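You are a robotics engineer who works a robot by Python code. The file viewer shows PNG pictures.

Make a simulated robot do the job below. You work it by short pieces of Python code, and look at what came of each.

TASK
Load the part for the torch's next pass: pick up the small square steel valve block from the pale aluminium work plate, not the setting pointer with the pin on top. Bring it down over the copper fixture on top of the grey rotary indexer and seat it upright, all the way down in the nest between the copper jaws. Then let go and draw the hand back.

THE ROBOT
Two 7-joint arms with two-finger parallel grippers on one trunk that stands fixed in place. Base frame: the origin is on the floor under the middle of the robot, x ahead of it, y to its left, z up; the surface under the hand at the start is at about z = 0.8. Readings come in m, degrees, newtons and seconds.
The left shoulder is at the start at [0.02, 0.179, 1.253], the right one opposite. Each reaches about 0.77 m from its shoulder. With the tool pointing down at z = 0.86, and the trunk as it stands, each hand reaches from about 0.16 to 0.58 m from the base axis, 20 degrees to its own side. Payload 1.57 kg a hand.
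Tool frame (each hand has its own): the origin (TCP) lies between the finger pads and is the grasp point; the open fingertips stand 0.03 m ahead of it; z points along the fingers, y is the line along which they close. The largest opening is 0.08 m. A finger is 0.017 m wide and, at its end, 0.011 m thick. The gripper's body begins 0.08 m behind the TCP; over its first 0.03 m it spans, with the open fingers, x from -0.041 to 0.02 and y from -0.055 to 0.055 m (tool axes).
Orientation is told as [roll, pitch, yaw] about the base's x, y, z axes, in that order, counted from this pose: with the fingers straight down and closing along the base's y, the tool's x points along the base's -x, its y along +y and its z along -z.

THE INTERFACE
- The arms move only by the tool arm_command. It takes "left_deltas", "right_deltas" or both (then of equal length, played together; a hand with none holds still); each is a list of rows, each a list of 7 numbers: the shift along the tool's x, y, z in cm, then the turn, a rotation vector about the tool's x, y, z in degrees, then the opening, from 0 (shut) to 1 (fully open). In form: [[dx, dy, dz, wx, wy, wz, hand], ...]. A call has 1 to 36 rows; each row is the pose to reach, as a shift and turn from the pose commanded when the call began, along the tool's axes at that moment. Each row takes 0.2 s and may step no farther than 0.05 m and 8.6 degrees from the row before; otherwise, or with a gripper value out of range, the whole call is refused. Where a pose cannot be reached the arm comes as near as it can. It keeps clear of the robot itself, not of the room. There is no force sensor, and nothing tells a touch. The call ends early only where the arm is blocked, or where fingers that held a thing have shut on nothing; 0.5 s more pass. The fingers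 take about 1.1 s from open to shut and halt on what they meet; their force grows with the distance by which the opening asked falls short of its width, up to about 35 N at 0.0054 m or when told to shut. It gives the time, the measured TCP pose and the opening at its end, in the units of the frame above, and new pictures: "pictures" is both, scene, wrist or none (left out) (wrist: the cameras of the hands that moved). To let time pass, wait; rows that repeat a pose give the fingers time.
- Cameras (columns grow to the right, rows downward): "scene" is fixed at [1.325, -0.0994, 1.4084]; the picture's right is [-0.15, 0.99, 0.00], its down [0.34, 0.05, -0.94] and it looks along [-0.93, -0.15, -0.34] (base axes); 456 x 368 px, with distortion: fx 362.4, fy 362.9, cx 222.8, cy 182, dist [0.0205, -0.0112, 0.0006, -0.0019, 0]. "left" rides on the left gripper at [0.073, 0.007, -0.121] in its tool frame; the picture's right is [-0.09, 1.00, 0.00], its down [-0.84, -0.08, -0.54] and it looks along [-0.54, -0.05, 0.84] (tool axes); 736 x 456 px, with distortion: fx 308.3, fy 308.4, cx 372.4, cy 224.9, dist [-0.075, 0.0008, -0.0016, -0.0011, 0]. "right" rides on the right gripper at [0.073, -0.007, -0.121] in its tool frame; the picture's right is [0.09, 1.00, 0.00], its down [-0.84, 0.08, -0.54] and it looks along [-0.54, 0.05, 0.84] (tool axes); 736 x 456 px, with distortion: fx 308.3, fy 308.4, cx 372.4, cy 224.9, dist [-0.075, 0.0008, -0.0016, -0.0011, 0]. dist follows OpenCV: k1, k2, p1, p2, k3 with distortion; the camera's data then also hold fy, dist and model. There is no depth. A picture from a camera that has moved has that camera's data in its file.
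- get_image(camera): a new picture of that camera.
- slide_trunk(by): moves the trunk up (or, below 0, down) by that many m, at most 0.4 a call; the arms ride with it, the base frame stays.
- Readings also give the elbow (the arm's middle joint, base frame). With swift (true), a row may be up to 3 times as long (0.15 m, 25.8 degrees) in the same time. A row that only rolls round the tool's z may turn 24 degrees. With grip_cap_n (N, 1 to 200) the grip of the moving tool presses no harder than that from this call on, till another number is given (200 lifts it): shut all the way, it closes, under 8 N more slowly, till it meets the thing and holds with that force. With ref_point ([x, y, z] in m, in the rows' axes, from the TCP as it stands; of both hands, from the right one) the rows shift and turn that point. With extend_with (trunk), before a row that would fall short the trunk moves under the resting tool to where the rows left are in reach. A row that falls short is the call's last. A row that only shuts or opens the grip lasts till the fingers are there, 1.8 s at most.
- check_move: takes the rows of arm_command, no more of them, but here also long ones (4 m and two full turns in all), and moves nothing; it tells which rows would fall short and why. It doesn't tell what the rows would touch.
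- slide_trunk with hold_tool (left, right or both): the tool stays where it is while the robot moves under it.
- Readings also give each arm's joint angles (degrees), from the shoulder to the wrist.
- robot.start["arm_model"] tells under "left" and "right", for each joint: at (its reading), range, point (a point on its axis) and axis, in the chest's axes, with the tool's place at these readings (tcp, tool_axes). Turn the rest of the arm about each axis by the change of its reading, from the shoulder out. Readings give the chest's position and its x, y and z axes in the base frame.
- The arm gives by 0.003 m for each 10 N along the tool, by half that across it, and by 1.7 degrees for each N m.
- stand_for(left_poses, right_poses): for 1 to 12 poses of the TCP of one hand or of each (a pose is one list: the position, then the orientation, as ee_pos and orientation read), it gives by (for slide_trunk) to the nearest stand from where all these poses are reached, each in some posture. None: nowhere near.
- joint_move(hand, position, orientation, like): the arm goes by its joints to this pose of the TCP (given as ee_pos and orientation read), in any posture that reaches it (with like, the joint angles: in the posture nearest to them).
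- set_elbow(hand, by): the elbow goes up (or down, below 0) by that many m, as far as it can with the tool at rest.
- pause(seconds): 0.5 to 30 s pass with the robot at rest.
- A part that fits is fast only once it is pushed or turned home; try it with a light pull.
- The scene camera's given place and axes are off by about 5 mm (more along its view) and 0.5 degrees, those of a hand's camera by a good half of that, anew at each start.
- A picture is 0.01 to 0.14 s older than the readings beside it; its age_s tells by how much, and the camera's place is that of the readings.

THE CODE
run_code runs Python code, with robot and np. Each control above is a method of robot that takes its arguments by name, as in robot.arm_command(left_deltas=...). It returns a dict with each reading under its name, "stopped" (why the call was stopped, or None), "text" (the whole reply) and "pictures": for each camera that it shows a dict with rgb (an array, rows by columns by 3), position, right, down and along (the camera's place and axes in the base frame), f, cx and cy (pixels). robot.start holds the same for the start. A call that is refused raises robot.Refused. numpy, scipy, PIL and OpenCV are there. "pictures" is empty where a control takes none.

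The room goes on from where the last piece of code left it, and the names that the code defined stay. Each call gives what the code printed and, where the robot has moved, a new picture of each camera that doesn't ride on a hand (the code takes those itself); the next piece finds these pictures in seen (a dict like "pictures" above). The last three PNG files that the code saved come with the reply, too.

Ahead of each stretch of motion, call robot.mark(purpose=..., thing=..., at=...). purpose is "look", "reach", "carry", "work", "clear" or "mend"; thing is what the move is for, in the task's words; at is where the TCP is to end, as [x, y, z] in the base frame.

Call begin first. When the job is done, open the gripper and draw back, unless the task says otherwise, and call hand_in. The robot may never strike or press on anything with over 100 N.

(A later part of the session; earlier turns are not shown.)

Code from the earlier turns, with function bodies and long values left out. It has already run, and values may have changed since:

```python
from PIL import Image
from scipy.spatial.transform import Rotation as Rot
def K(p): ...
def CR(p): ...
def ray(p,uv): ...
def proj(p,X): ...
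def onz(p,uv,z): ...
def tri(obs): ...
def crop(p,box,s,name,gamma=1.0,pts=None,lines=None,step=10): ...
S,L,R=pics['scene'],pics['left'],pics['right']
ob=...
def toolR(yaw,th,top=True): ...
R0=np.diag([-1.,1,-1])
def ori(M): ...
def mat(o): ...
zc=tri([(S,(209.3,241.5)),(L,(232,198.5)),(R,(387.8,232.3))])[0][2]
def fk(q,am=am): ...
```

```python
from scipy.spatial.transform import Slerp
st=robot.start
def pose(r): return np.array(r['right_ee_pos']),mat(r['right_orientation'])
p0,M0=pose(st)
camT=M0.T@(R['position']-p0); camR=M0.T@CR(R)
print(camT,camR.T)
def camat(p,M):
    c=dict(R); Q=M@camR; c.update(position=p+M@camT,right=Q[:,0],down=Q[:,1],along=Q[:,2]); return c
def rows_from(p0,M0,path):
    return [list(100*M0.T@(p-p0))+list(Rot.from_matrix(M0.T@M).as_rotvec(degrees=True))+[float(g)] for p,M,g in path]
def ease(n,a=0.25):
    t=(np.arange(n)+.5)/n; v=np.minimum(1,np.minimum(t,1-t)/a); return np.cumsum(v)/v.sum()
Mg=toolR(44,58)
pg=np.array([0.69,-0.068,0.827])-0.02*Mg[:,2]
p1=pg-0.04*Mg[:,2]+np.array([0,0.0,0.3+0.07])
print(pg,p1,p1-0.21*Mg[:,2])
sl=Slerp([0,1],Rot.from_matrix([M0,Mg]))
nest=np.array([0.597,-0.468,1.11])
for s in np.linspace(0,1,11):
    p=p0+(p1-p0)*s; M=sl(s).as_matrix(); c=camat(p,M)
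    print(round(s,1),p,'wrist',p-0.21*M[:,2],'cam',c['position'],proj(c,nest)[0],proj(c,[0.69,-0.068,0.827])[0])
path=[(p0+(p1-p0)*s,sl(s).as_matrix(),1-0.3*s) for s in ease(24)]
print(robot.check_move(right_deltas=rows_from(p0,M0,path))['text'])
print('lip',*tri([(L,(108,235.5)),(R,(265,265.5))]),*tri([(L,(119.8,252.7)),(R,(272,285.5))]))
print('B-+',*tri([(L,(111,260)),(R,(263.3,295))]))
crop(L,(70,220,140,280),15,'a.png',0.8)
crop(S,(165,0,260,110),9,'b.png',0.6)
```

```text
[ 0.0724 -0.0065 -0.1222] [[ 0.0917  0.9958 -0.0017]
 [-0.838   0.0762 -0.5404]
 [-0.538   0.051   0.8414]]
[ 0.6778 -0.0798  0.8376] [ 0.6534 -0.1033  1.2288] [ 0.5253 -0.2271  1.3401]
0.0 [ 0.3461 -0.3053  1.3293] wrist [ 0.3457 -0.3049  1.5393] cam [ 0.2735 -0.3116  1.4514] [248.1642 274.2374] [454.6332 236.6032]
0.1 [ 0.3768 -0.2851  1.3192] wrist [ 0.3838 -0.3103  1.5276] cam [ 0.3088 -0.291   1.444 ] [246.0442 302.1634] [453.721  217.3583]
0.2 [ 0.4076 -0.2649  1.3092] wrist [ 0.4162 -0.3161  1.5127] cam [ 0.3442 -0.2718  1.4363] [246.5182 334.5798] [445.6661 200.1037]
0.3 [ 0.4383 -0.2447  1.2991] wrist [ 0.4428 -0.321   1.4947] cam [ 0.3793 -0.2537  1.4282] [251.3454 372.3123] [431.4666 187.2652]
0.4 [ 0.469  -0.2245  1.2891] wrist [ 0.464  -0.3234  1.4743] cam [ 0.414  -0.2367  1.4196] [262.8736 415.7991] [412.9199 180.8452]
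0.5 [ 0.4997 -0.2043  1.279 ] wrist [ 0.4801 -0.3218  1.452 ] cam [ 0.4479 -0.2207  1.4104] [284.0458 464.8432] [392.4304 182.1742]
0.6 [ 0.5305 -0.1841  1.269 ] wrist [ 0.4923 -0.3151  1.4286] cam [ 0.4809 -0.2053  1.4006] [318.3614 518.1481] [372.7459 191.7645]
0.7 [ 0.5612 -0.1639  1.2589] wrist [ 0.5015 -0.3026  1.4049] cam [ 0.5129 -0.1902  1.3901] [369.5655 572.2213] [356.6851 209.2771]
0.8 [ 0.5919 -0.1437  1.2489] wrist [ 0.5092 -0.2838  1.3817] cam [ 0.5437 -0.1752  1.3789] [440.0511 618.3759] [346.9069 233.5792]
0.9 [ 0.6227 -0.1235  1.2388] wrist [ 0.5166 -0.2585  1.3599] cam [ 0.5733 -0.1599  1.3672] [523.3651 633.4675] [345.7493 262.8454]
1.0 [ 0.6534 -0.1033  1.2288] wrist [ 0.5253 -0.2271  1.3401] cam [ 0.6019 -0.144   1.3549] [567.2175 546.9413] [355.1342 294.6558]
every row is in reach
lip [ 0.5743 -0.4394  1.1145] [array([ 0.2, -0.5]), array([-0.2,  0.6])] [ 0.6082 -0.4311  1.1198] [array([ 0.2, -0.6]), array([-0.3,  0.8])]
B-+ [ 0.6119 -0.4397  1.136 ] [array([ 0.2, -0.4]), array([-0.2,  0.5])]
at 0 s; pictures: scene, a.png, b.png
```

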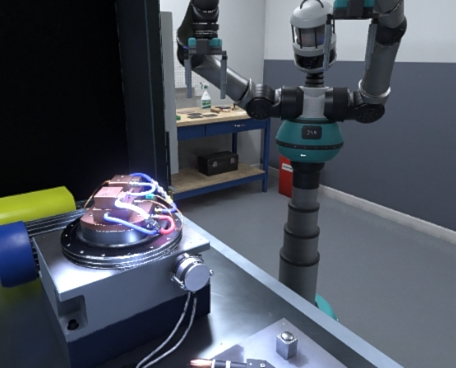

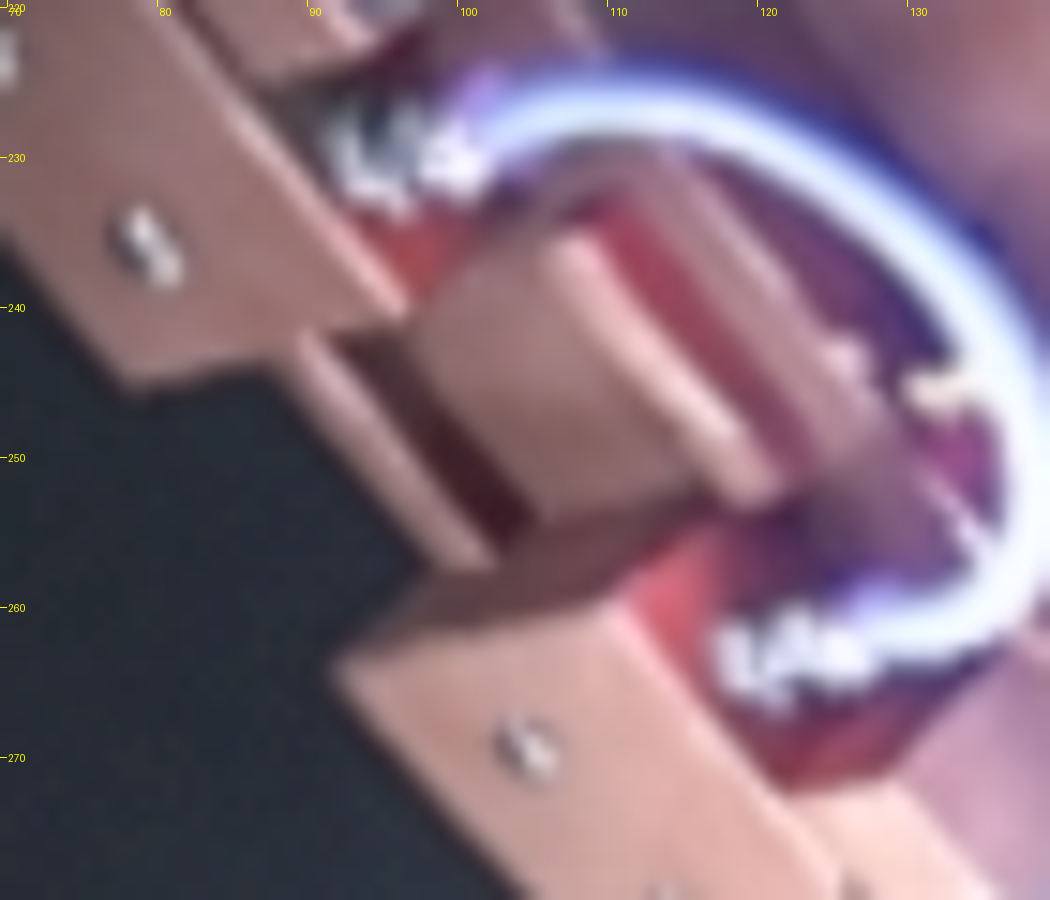

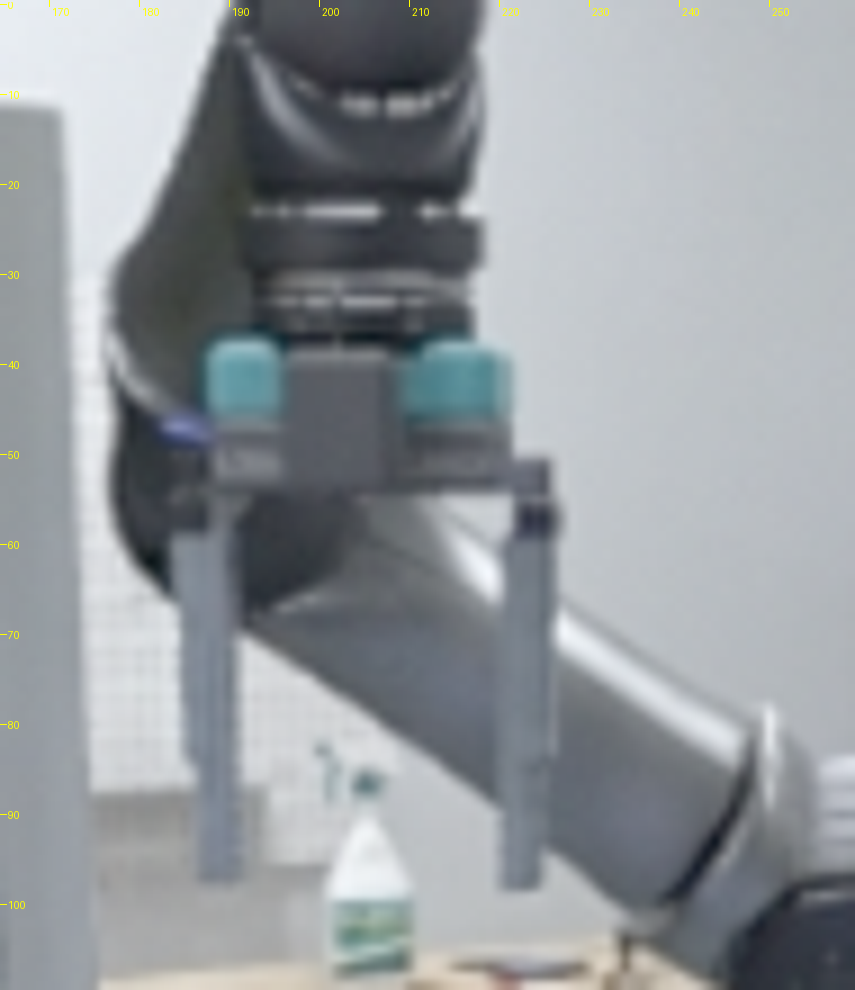

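```python
zt=1.131
Bm,Bp=onz(L,(91.5,263.8),zt),onz(L,(110.7,259.7),zt)
Am,Ap=onz(L,(78.3,245.5),zt),onz(L,(97,240.7),zt)
e=(Bp-Bm)/np.linalg.norm(Bp-Bm); n=np.array([e[1],-e[0],0])
print(Bm,Bp,Am,Ap,np.linalg.norm(Bp-Bm),np.degrees(np.arctan2(n[1],n[0])),(Bm-Am)@n,(Bp-Ap)@n)
def onplane(p,uv,q,n):
    o,d=ray(p,uv); return o+d*((q-o)@n)/(d@n)
for uv in [(99,257.6),(102.7,257.2),(105.7,254.3),(116,251.8),(118.3,253.7),(121.8,252.7),(124.5,250)]:
    X=onplane(L,uv,Bm,n); print(uv,(X-(Bm+Bp)/2)@e,X[2]-zt)
```

```text
[ 0.6223 -0.4933  1.131 ] [ 0.6157 -0.4469  1.131 ] [ 0.5809 -0.4942  1.131 ] [ 0.5739 -0.4491  1.131 ] 0.046904861340275564 8.167926101002429 0.041086368309279 0.041608162247117796
(99, 257.6) -0.02079670201964495 -0.017390465202920424
(102.7, 257.2) -0.010033693782341212 -0.015799508772792903
(105.7, 254.3) -0.010421224078021362 -0.02457937729844928
(116, 251.8) 0.014266099444682448 -0.025477358070193246
(118.3, 253.7) 0.02766491001631204 -0.016176315381279505
(121.8, 252.7) 0.03520821379802267 -0.017080944223875294
(124.5, 250) 0.03494206497943672 -0.025198072997995036
at 0 s; pictures: none, as the robot has not moved
```

```python
robot.mark(purpose='reach',thing='steel valve block',at=[float(v) for v in pg])
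r=robot.arm_command(right_deltas=rows_from(p0,M0,path),pictures='both')
print(r['text'])
R1=robot.get_image(camera='right')['pictures']['right']; L1=robot.get_image(camera='left')['pictures']['left']; r1=r
def full(p,name,s=2):
    im=Image.fromarray(p['rgb']); im.resize((im.width*s,im.height*s),Image.LANCZOS).save(name)
full(R1,'a.png');full(L1,'b.png')
```

```text
time_s: 5.2
left_ee_pos: [0.3998, 0.0394, 1.4057]
left_orientation: [-0.1, -0.2, 0.0]
left_width: 0.0802
left_joint angles: [144.0, 2.3, -120.0, 41.4, 144.4, -115.4, 37.1]
left_elbow: [0.2019, 0.1661, 1.4798]
right_ee_pos: [0.6543, -0.104, 1.2284]
right_orientation: [-0.2, 57.8, -136.1]
right_width: 0.0572
right_joint angles: [116.1, 29.0, -126.0, 58.6, -22.1, 34.2, -44.6]
right_elbow: [0.2659, -0.302, 1.3519]
right joints allow a turn about the tool's z of: [230.0, -140.0]
trunk travel left (down, up): [-0.306, 0.264]
chest position: [-0.0008, -0.0005, 1.2518]
chest axes: [[1.0, 0.0, 0.0001], [0.0, 1.0, -0.0001], [-0.0001, 0.0001, 1.0]]
at 5 s; pictures: scene, a.png, b.png
```

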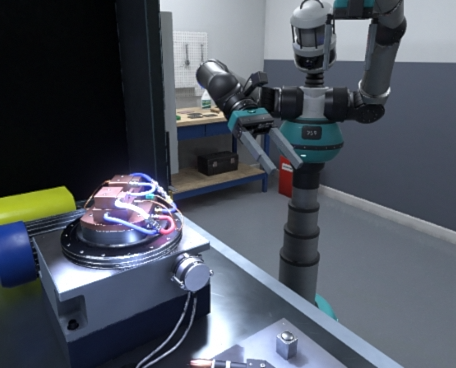

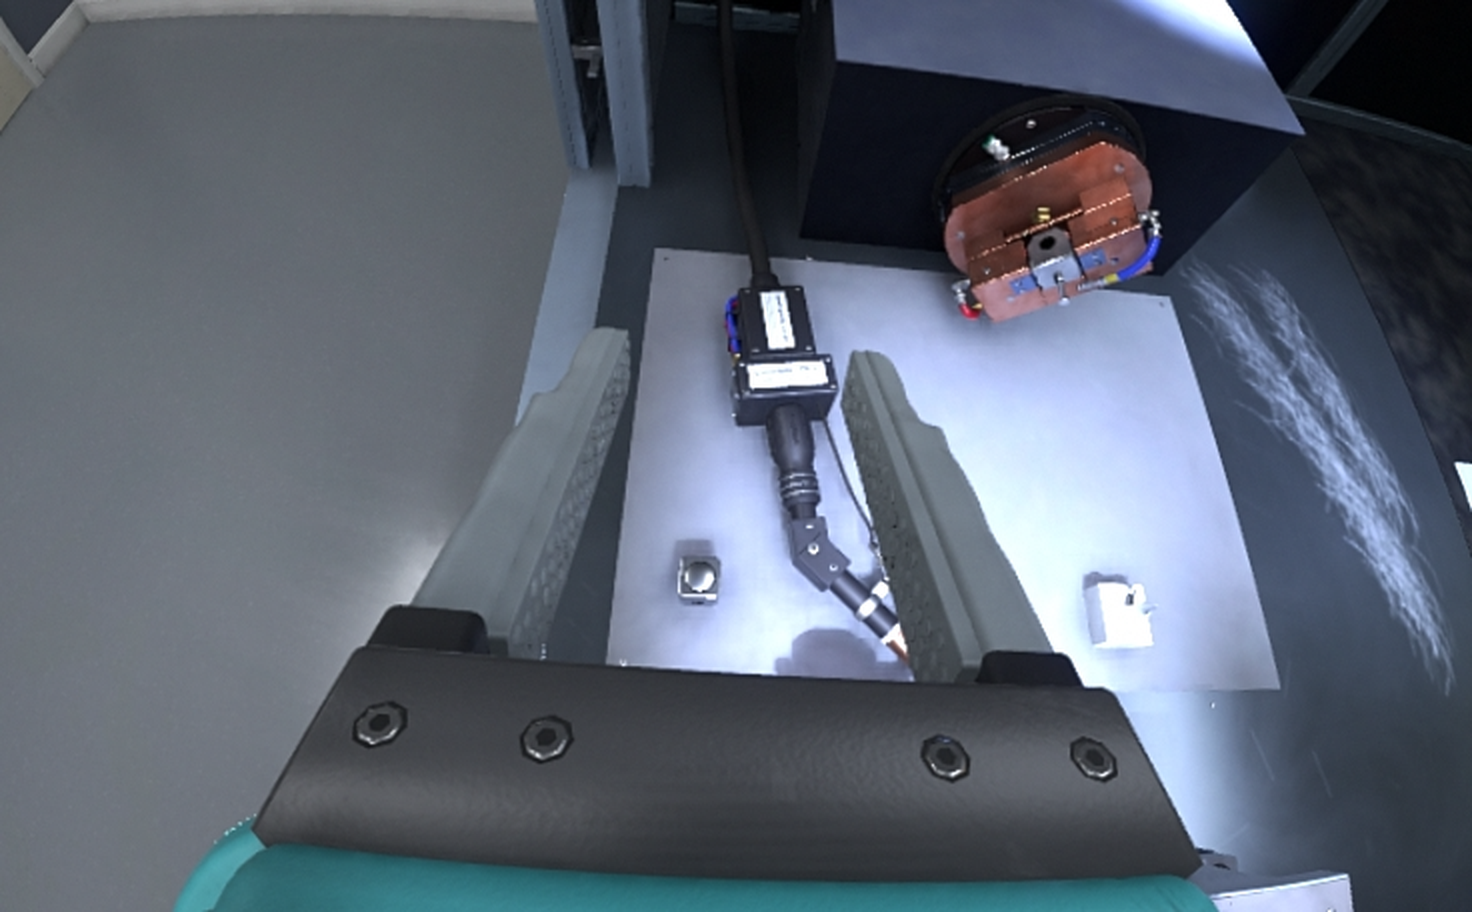

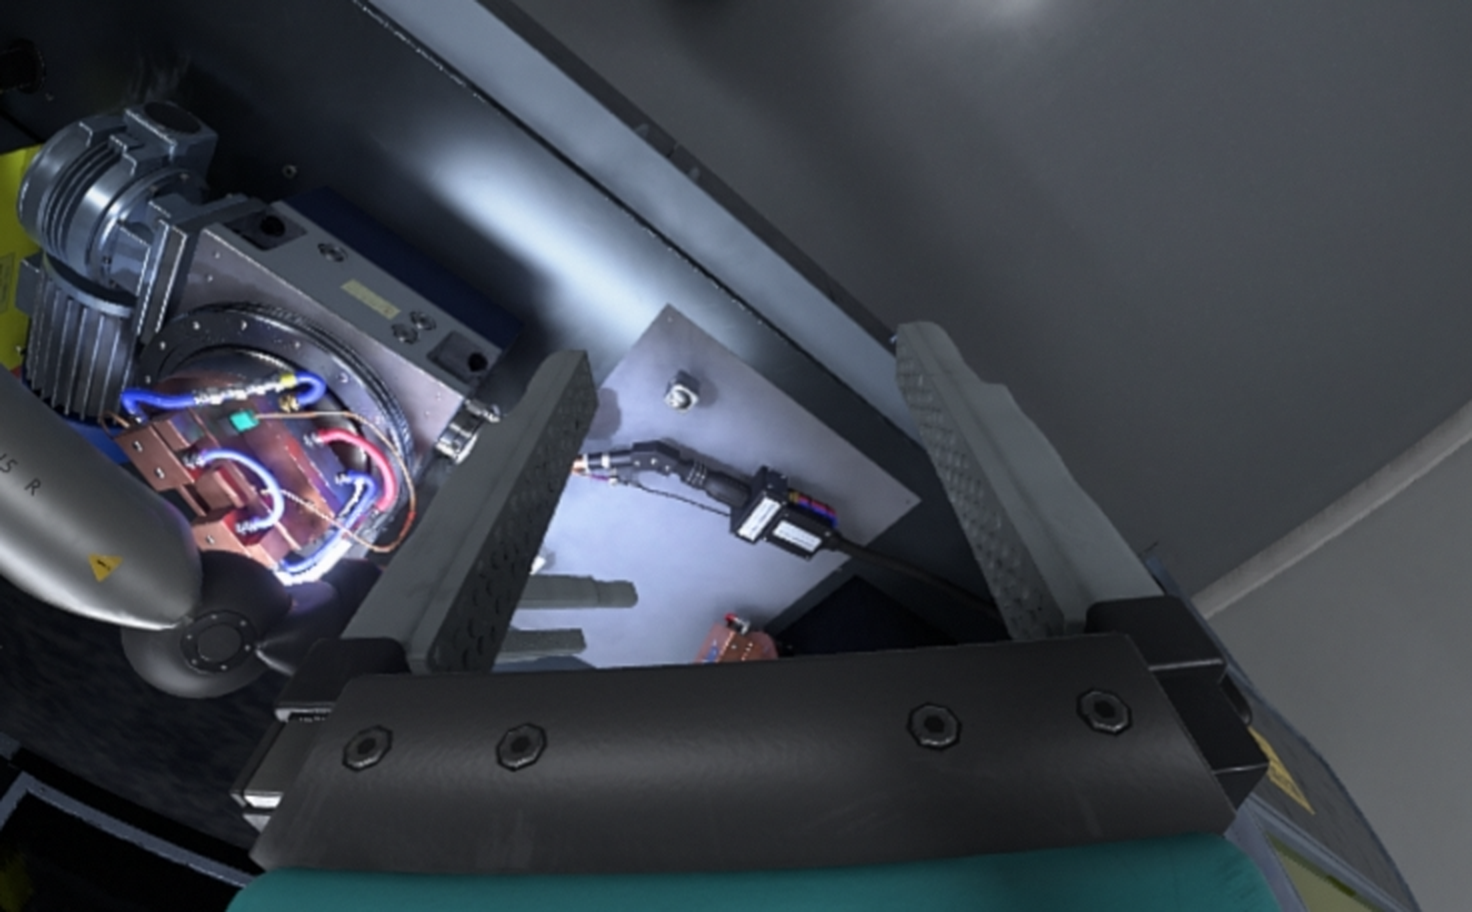

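```python
print(tri([(S,(286.8,336.5)),(L,(340,199)),(R1,(349.7,288))]))
print(onz(R1,(349.7,288),0.8335))
print('plate corner far',tri([(L,(460,250)),(R1,(327,124))]))
print('plate screw',tri([(L,(334.3,159.5)),(R1,(311.5,331)),(S,(283,323))]))
print('torch screw',tri([(L,(326.5,230)),(R1,(406.5,274)),(S,(262,364.7))]))
print('corner in R1',proj(R1,[0.5844,-0.2538,0.9898]), 'right-only corner',onz(R,(387.8,232.3),0.99))
crop(R1,(325,260,375,310),18,'a.png')
crop(R1,(525,270,595,335),12,'b.png',2.0)
```

```text
(array([ 0.6887, -0.0618,  0.835 ]), [array([-1. , -1.6]), array([ 3.6, -0.3]), array([3.3, 2.5])])
[ 0.6877 -0.0546  0.8335]
plate corner far (array([0.8859, 0.2467, 0.8345]), [array([0.6, 1.1]), array([-0.4,  1.5])])
plate screw (array([ 0.5976, -0.0672,  0.7922]), [array([ 3.5, -0.7]), array([3.9, 1.9]), array([-0.8, -1.7])])
torch screw (array([ 0.7765, -0.1105,  0.8402]), [array([ 3.6, -0.2]), array([3. , 2.7]), array([-1.2, -1.7])])
corner in R1 [[405.4508 461.3539]] right-only corner [ 0.5829 -0.2552  0.99  ]
at 5 s; pictures: a.png, b.png
```

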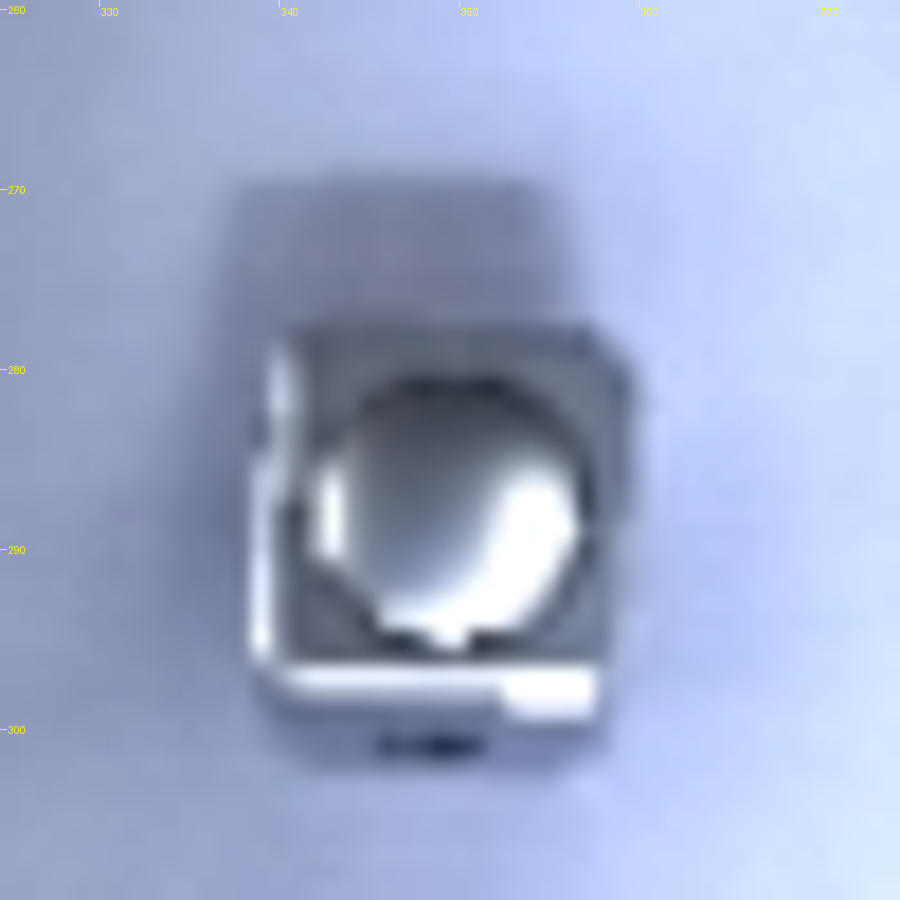

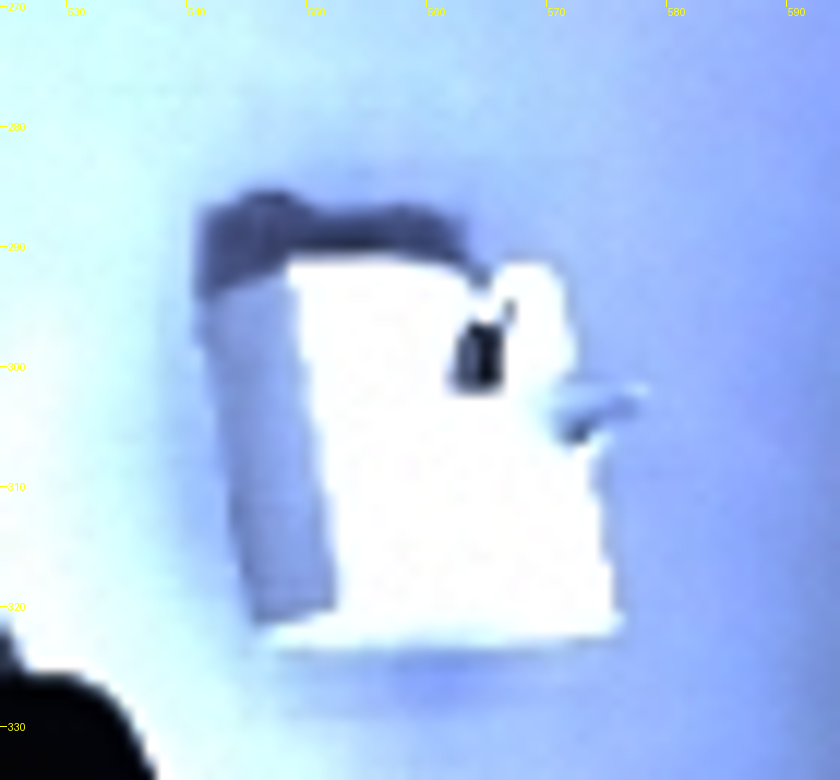

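```python
robot.mark(purpose='reach',thing='steel valve block',at=[0.676,-0.071,0.837])
r=robot.slide_trunk(by=-0.29); print(r['text']); r2=r
R2=robot.get_image(camera='right')['pictures']['right']; L2=robot.get_image(camera='left')['pictures']['left']
full(R2,'a.png');full(L2,'b.png')
```

```text
time_s: 9.4
left_ee_pos: [0.399, 0.0391, 1.1167]
left_orientation: [-0.1, -0.2, 0.0]
left_width: 0.0802
left_joint angles: [143.9, 2.4, -119.7, 41.6, 144.2, -115.3, 37.2]
left_elbow: [0.2019, 0.1666, 1.1897]
right_ee_pos: [0.6527, -0.1047, 0.9392]
right_orientation: [-0.1, 57.8, -135.9]
right_width: 0.0572
right_joint angles: [116.6, 28.7, -127.4, 58.7, -20.1, 33.9, -45.9]
right_elbow: [0.2646, -0.3009, 1.0654]
trunk travel left (down, up): [-0.016, 0.554]
chest position: [-0.0002, 0.0005, 0.9629]
chest axes: [[1.0, 0.0, 0.0], [0.0, 1.0, 0.0], [0.0, 0.0, 1.0]]
at 9 s; pictures: scene, a.png, b.png
```

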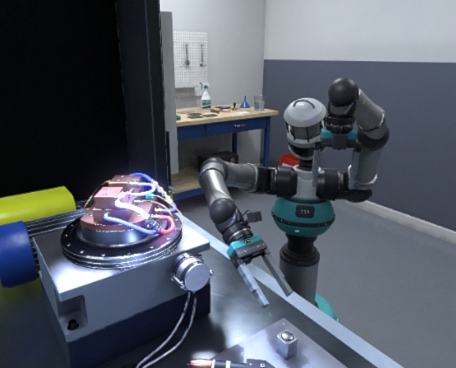

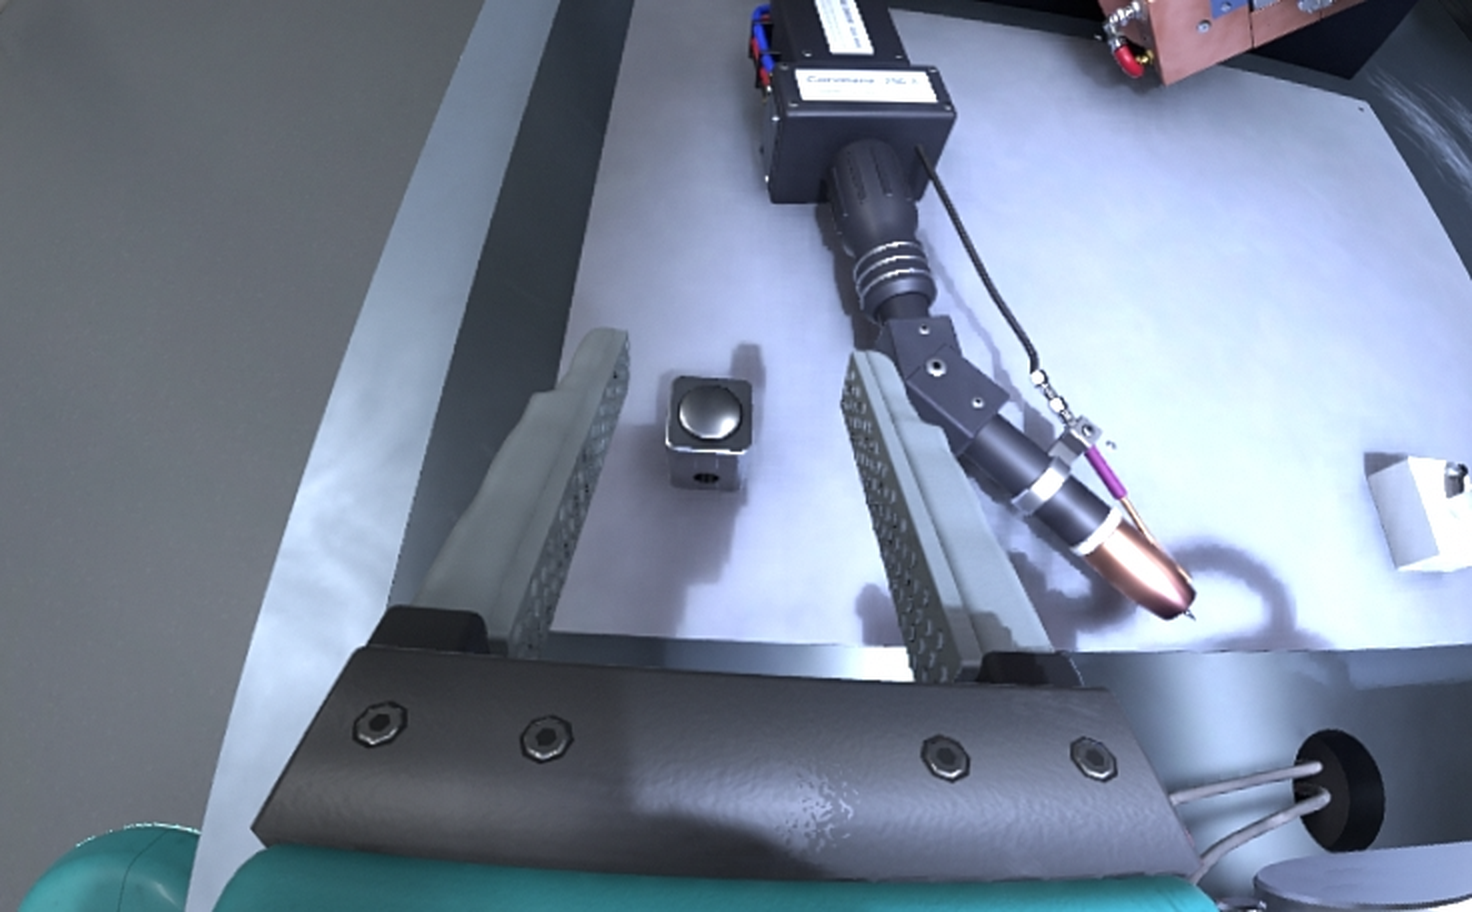

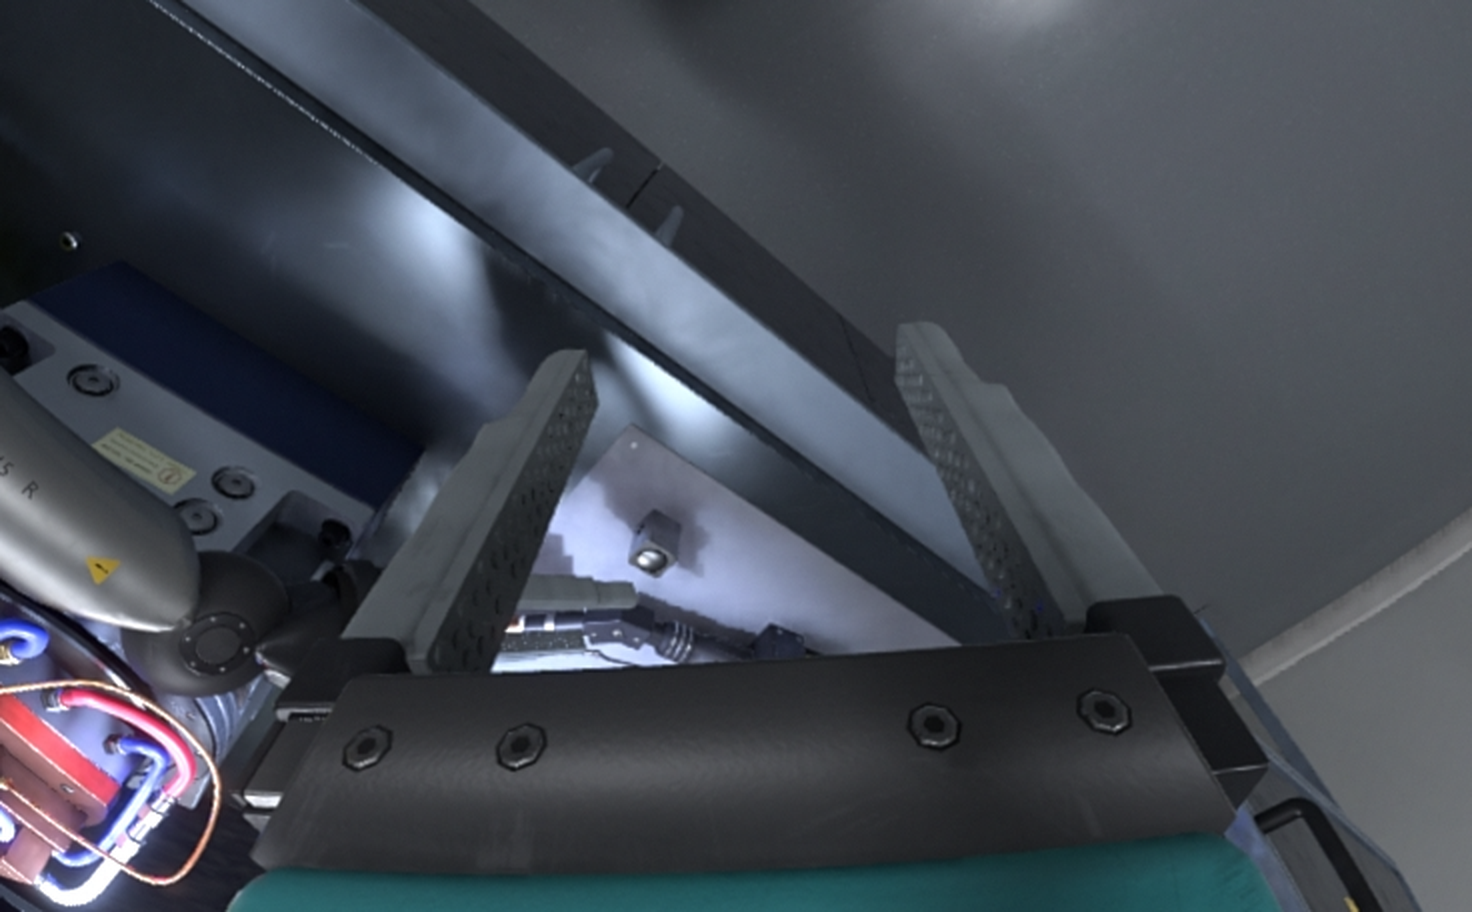

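```python
S2=robot.get_image(camera='scene')['pictures']['scene']
crop(R2,(320,178,390,254),14,'a.png',0.8)
crop(L2,(260,205,350,340),8,'b.png',0.8)
crop(R2,(270,150,470,260),7,'c.png',0.8)
```

```text
at 9 s; pictures: a.png, b.png, c.png
```

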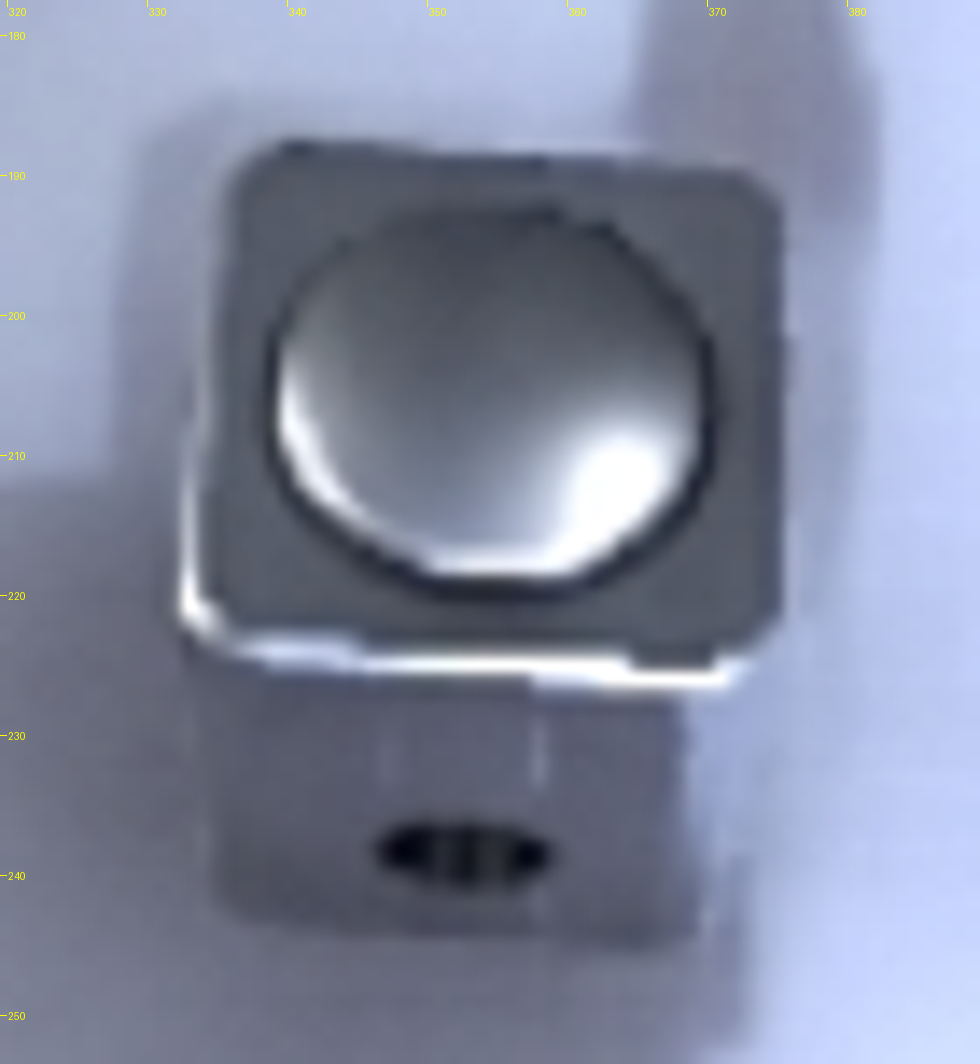

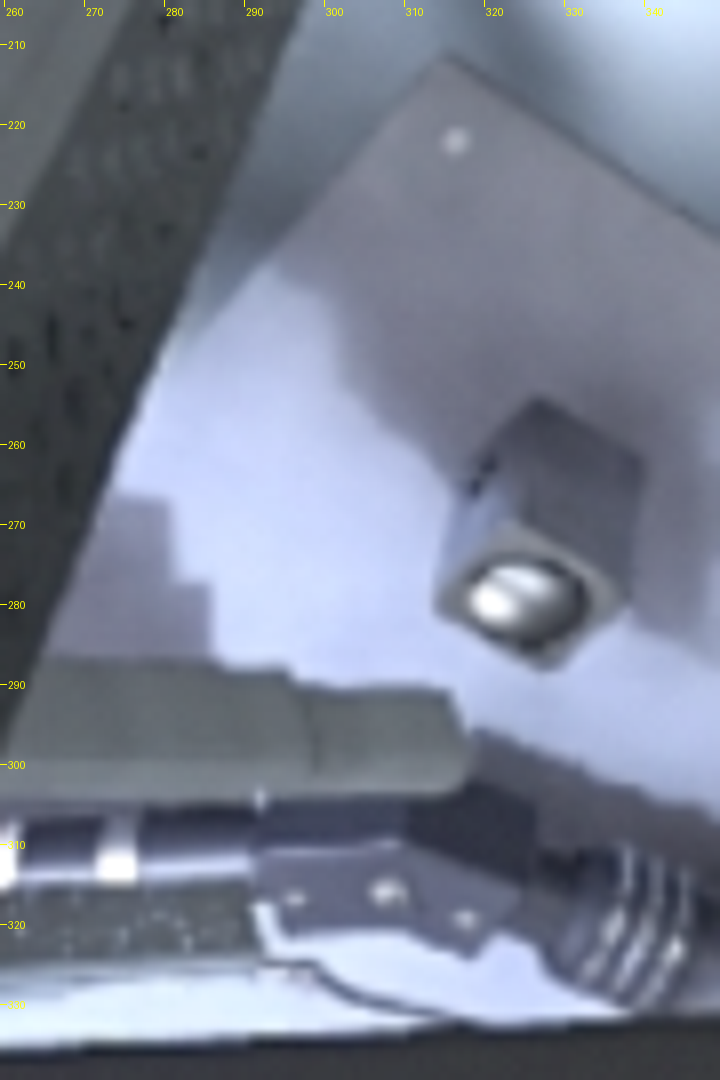

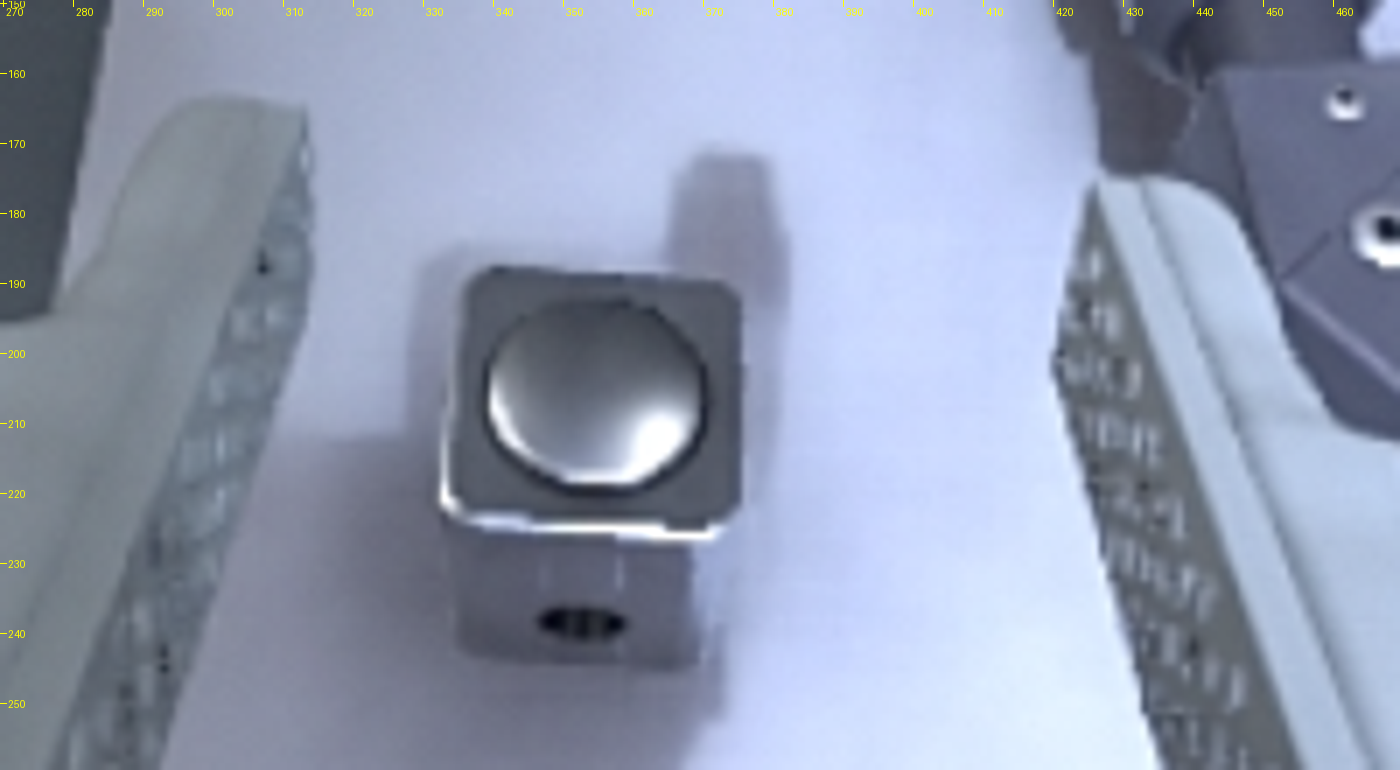

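```python
crop(S2,(195,190,315,368),6,'a.png',0.7)
crop(L2,(0,300,120,456),7,'b.png',1.2)
crop(R2,(430,140,630,320),6,'c.png',1.0)
```

```text
at 9 s; pictures: a.png, b.png, c.png
```

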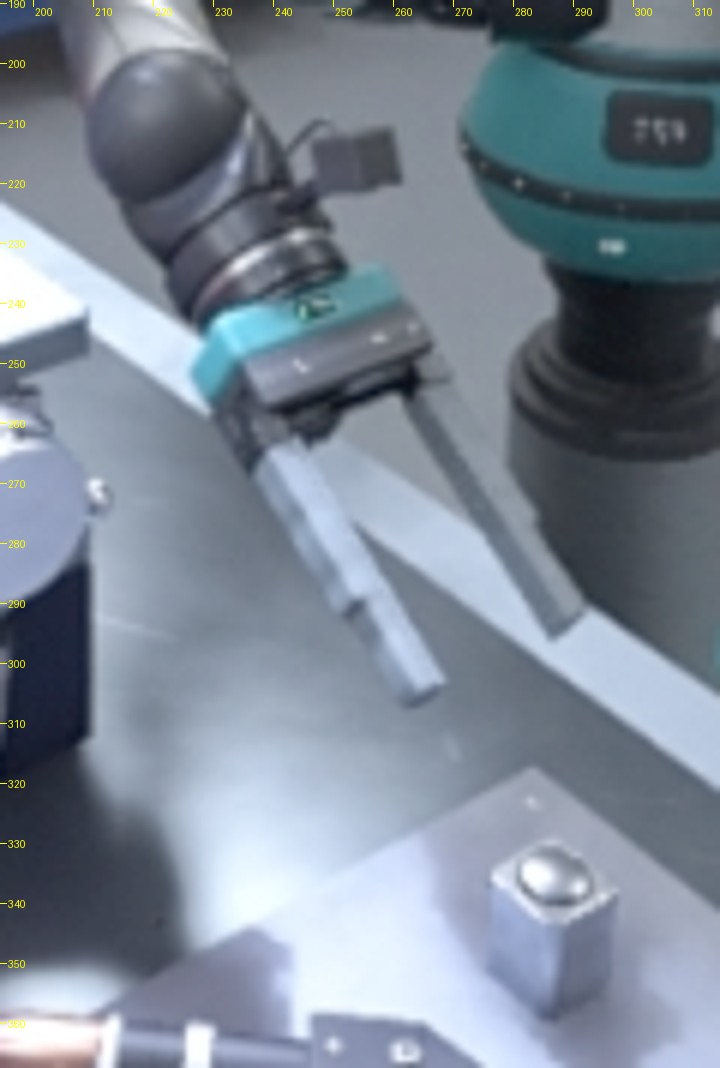

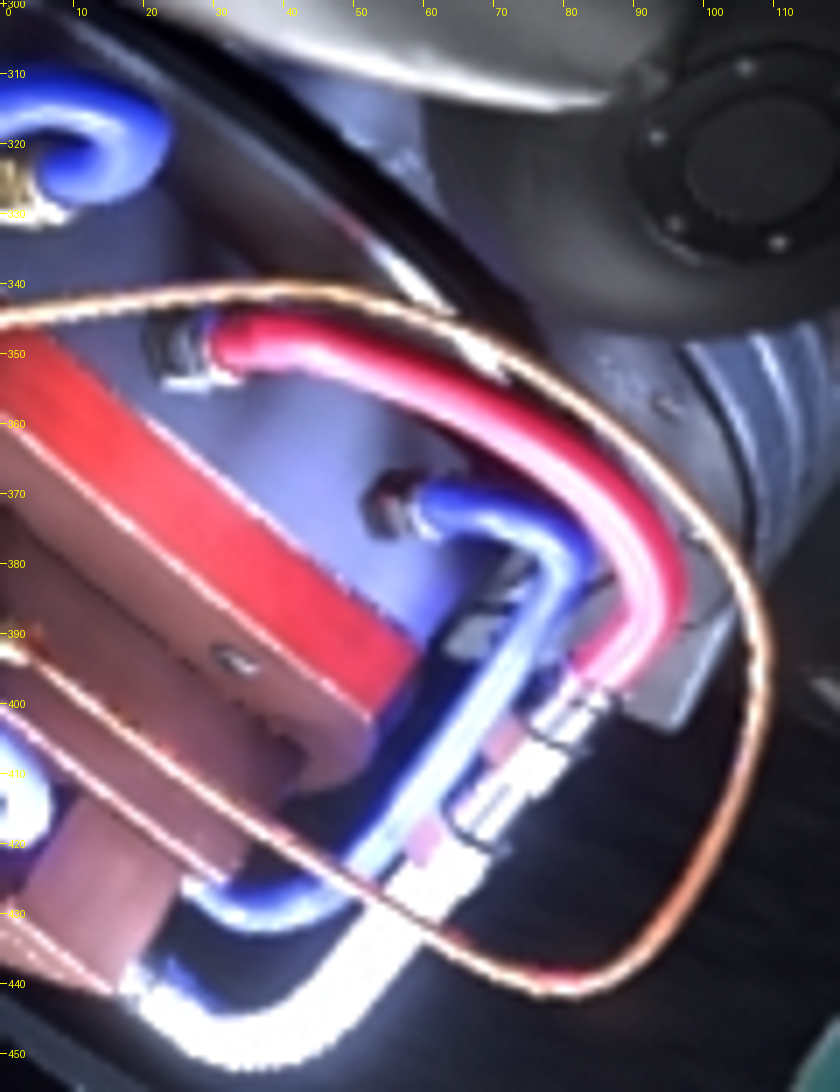

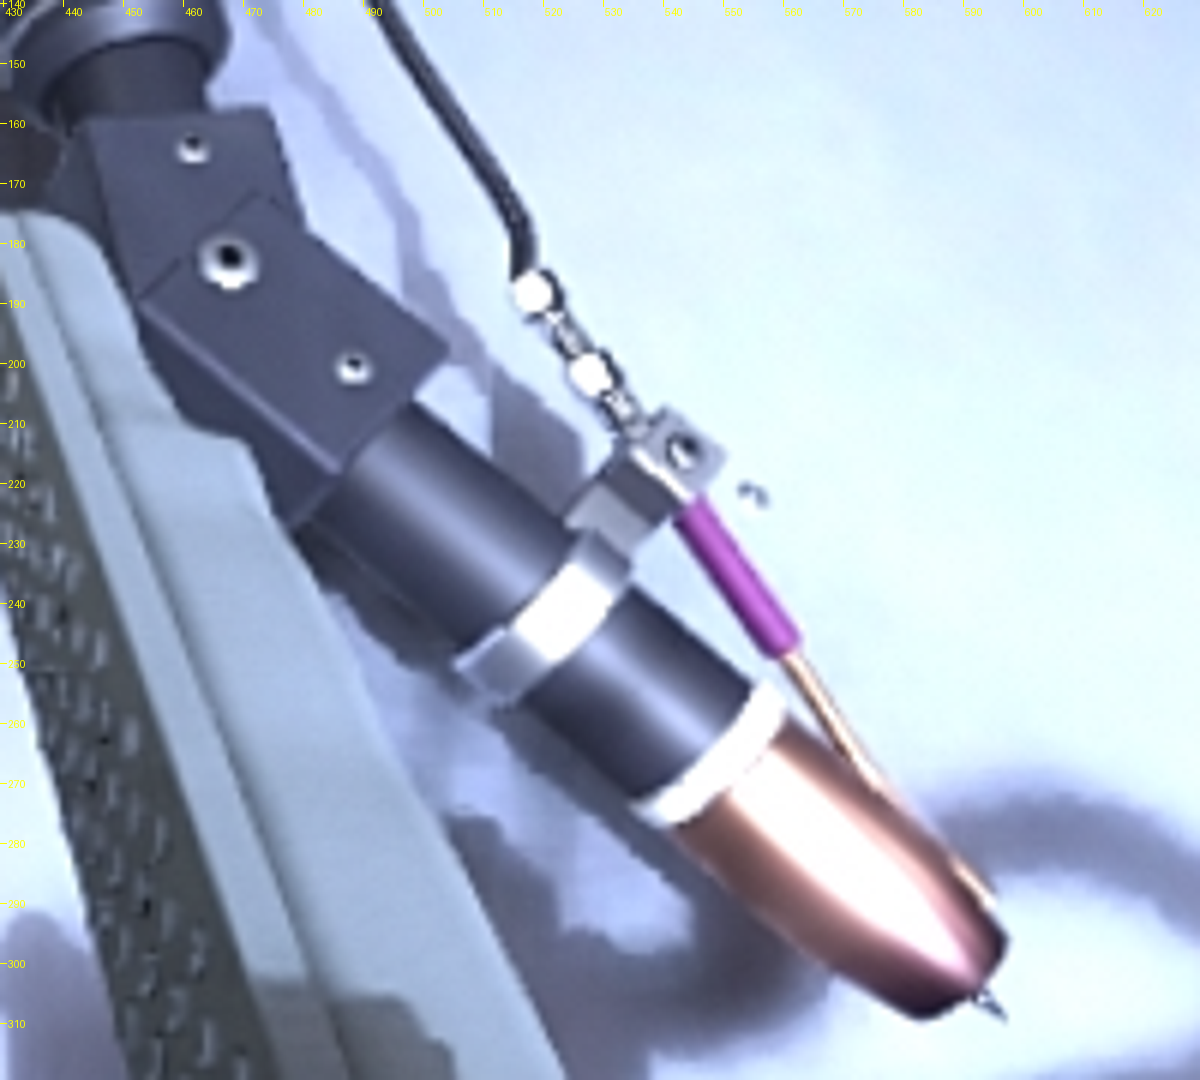

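```python
from scipy.optimize import least_squares
V={'S':(S,'s'),'L':(L,'l'),'L2':(L2,'l'),'R':(R,'r'),'R1':(R1,'r'),'R2':(R2,'r')}
OB={
's1':{'S':(121.8,176),'L':(68.3,222.5)},
's2':{'S':(118,179.8),'L':(79.3,236)},
's3':{'S':(108.5,189),'L':(104.7,269.3),'R':(248,303)},
's4':{'S':(104.3,193.8),'L':(114.7,280.7),'R':(253.7,316)},
'B--':{'S':(102,186.5),'L':(91.7,264)},
'B-+':{'S':(122.5,186.5),'L':(111,260),'R':(263.3,295)},
'B+-':{'S':(93.7,196),'L':(112,287),'R':(245,321)},
'A+-':{'S':(108.5,182.3),'L':(78.5,245.5)},
'A++':{'S':(127.5,182.3),'L':(96.5,240.5)},
'yellow':{'S':(168.7,200),'L':(143.7,189.7),'R':(320.5,218)},
'corner':{'S':(209.3,241.5),'L':(232,198.5),'R':(387.8,232.3)},
'pcorner':{'S':(283,317),'L':(334,151.5),'L2':(315.3,211.2)},
'pscrew':{'S':(283,323),'L':(334.3,159.5),'L2':(316.4,222),'R1':(311.5,331)},
'top':{'S':(286.8,336.5),'L':(340.3,199),'L2':(325.7,279.3),'R1':(349.3,287.7),'R2':(354.6,206.2)},
't1':{'S':(262,364.7),'L':(326.5,230),'L2':(307.8,316),'R1':(406.5,274),'R2':(467.7,182.7)},
't2':{'S':(250,363.5),'L':(318.3,231),'L2':(296.4,316.7),'R1':(416.3,283.7),'R2':(488.4,200.5)},
't3':{'L':(333.4,233.4),'L2':(317.7,319.3),'R2':(461.6,163.8)},
}
p2,M2=pose(r2); w=r2['right_width']/2
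FIX=[('R2',p2+M2@np.array(x),uv) for x,uv in [((.0085,-w,.03),(312.5,165)),((-.0085,-w,.03),(314,191)),((.0085,w,.03),(426,175.5)),((-.0085,w,.03),(420.3,201))]]
FIX+=[('S',p2+M2@np.array(x),uv) for x,uv in [((.0085,w,.03),(268.5,303.7)),((-.0085,-w,.03),(287,296.3))]]
for v,X,uv in FIX: print(v,proj(V[v][0],X)[0],uv)
def adj(p,x):
    Q=CR(p); c=dict(p); Q2=Q@Rot.from_rotvec(x[3:]).as_matrix()
    c.update(position=np.array(p['position'])+Q@x[:3],right=Q2[:,0],down=Q2[:,1],along=Q2[:,2]); return c
def bundle():
    vs=list(V);ns=list(OB)
    X0=np.concatenate([np.zeros(18+6*len(vs))]+[tri([(V[v][0],uv) for v,uv in OB[n].items()])[0] for n in ns])
    d=np.radians(1)
    sig=np.array([.005,.005,.01,.5*d,.5*d,.5*d]+([.003]*3+[.3*d]*3)*2+([.0007]*3+[.12*d]*3)*len(vs))
    def un(x):
        m={k:x[6*i:6*i+6] for i,k in enumerate('slr')}
        C={v:adj(V[v][0],m[V[v][1]]+x[18+6*i:24+6*i]) for i,v in enumerate(vs)}
        return m,C,dict(zip(ns,x[len(sig):].reshape(-1,3)))
    def res(x):
        m,C,P=un(x); o=[x[:len(sig)]/sig]
        for n in ns:
            for v,uv in OB[n].items(): o.append((proj(C[v],P[n])[0]-uv)/0.5)
        for v,X,uv in FIX: o.append((proj(adj(V[v][0],m[V[v][1]]),X)[0]-uv)/1.5)
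        return np.concatenate(o)
    s=least_squares(res,X0,x_scale=0.001); print('rms',np.sqrt(np.mean(s.fun**2)),'max',np.abs(s.fun).max()); return un(s.x)
m,C,P=bundle()
for k in m: print(k,m[k][:3]*1000,np.degrees(m[k][3:]))
for k in P: print(k,P[k])
for v,X,uv in FIX: print(v,proj(adj(V[v][0],m[V[v][1]]),X)[0],uv)
zt_=P['top'][2]
for a,b in [((340,187.5),(372,189.6)),((336,224.4),(371,226.5)),((332.5,220),(335.7,192)),((375.5,221),(375.5,193))]:
    A,B=onz(C['R2'],a,zt_),onz(C['R2'],b,zt_); dd=B-A; dd/=np.linalg.norm(dd)
    print(np.degrees(np.arctan2(dd[1],dd[0]))%90,np.cross(dd,P['top']-A)[2])
```

```text
R2 [316.7546 167.7282] (312.5, 165)
R2 [316.8548 196.5465] (314, 191)
R2 [424.8655 176.9891] (426, 175.5)
R2 [419.3778 204.8475] (420.3, 201)
S [267.6135 297.2503] (268.5, 303.7)
S [284.1775 290.8714] (287, 296.3)
rms 0.4550075298471067 max 1.7221864896843528
s [-1.6297 -3.6218  1.3225] [ 0.5009 -0.0173  0.0821]
l [ 2.2662  0.0165 -0.4222] [ 0.0105  0.3274 -0.1841]
r [-0.7321  0.2427  2.5528] [-0.468   0.5167 -0.016 ]
s1 [ 0.5349 -0.4722  1.1335]
s2 [ 0.5629 -0.4691  1.133 ]
s3 [ 0.634  -0.4588  1.1367]
s4 [ 0.6621 -0.4543  1.1368]
B-- [ 0.6212 -0.4793  1.1362]
B-+ [ 0.615  -0.4345  1.1361]
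B+- [ 0.6769 -0.4699  1.1364]
A+- [ 0.5819 -0.4838  1.1329]
A++ [ 0.5745 -0.441   1.1325]
yellow [ 0.5181 -0.3613  1.0699]
corner [ 0.5832 -0.2498  0.9985]
pcorner [ 0.5749 -0.0668  0.8005]
pscrew [ 0.5957 -0.0683  0.8006]
top [ 0.6863 -0.0626  0.8427]
t1 [ 0.773  -0.1107  0.8474]
t2 [ 0.7736 -0.1336  0.8471]
t3 [ 0.7845 -0.0944  0.847 ]
R2 [314.372  163.6414] (312.5, 165)
R2 [314.4673 193.0701] (314, 191)
R2 [424.3187 173.2906] (426, 175.5)
R2 [418.6019 201.6243] (420.3, 201)
S [268.8988 302.6981] (268.5, 303.7)
S [285.4756 296.1401] (287, 296.3)
45.28364593036719 -0.016429818872364763
45.17752958460445 0.017136189467290484
43.91587467669412 -0.01619223227779334
46.475320175608886 0.01705889131475024
at 9 s; pictures: none, as the robot has not moved
```

```python
pc,Mc=p1+np.array([0,0,-0.29]),Mg.copy()   # commanded
Mg2=toolR(45.2,58); cb=np.array([0.6863,-0.0626,0.8335]); pg=cb-0.019*Mg2[:,2]
pc=(pc+p2)/2
def bez(P,s):
    P=[np.array(q,float) for q in P]
    while len(P)>1: P=[a+(b-a)*s for a,b in zip(P,P[1:])]
    return P[0]
sl=Slerp([0,1],Rot.from_matrix([M2,Mg2]))
path=[(bez([p2,pg+[-0.006,-0.006,0.05],pg],s),sl(min(1,1.5*s)).as_matrix(),0.7) for s in ease(10,0.35)]
rows=rows_from(p2,M2,path)
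t=robot.check_move(right_deltas=rows)['text']; print(pg,t)
if 'every row' in t:
    robot.mark(purpose='reach',thing='steel valve block',at=[float(v) for v in pg])
    r=robot.arm_command(right_deltas=rows); print(r['text']); r3=r
    R3=robot.get_image(camera='right')['pictures']['right']; L3=robot.get_image(camera='left')['pictures']['left']; S3=robot.get_image(camera='scene')['pictures']['scene']
    full(R3,'a.png'); crop(L3,(240,200,360,310),8,'b.png',0.8); crop(S3,(185,220,315,368),7,'c.png',0.7)
```

```text
[ 0.6749 -0.074   0.8436] every row is in reach
time_s: 11.7
left_ee_pos: [0.3991, 0.0392, 1.1164]
left_orientation: [-0.1, -0.2, 0.0]
left_width: 0.0802
left_joint angles: [143.9, 2.4, -119.7, 41.7, 144.2, -115.2, 37.3]
left_elbow: [0.202, 0.1676, 1.1877]
right_ee_pos: [0.6765, -0.0729, 0.8425]
right_orientation: [-0.1, 58.4, -135.0]
right_width: 0.0572
right_joint angles: [100.9, 23.7, -120.3, 50.8, -20.3, 28.5, -54.1]
right_elbow: [0.2936, -0.2749, 1.001]
right joints allow a turn about the tool's z of: [250.0, -130.0]
trunk travel left (down, up): [-0.016, 0.554]
chest position: [-0.0002, 0.0005, 0.9628]
chest axes: [[1.0, 0.0, 0.0], [0.0, 1.0, 0.0], [0.0, 0.0, 1.0]]
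at 12 s; pictures: scene, a.png, b.png, c.png
```

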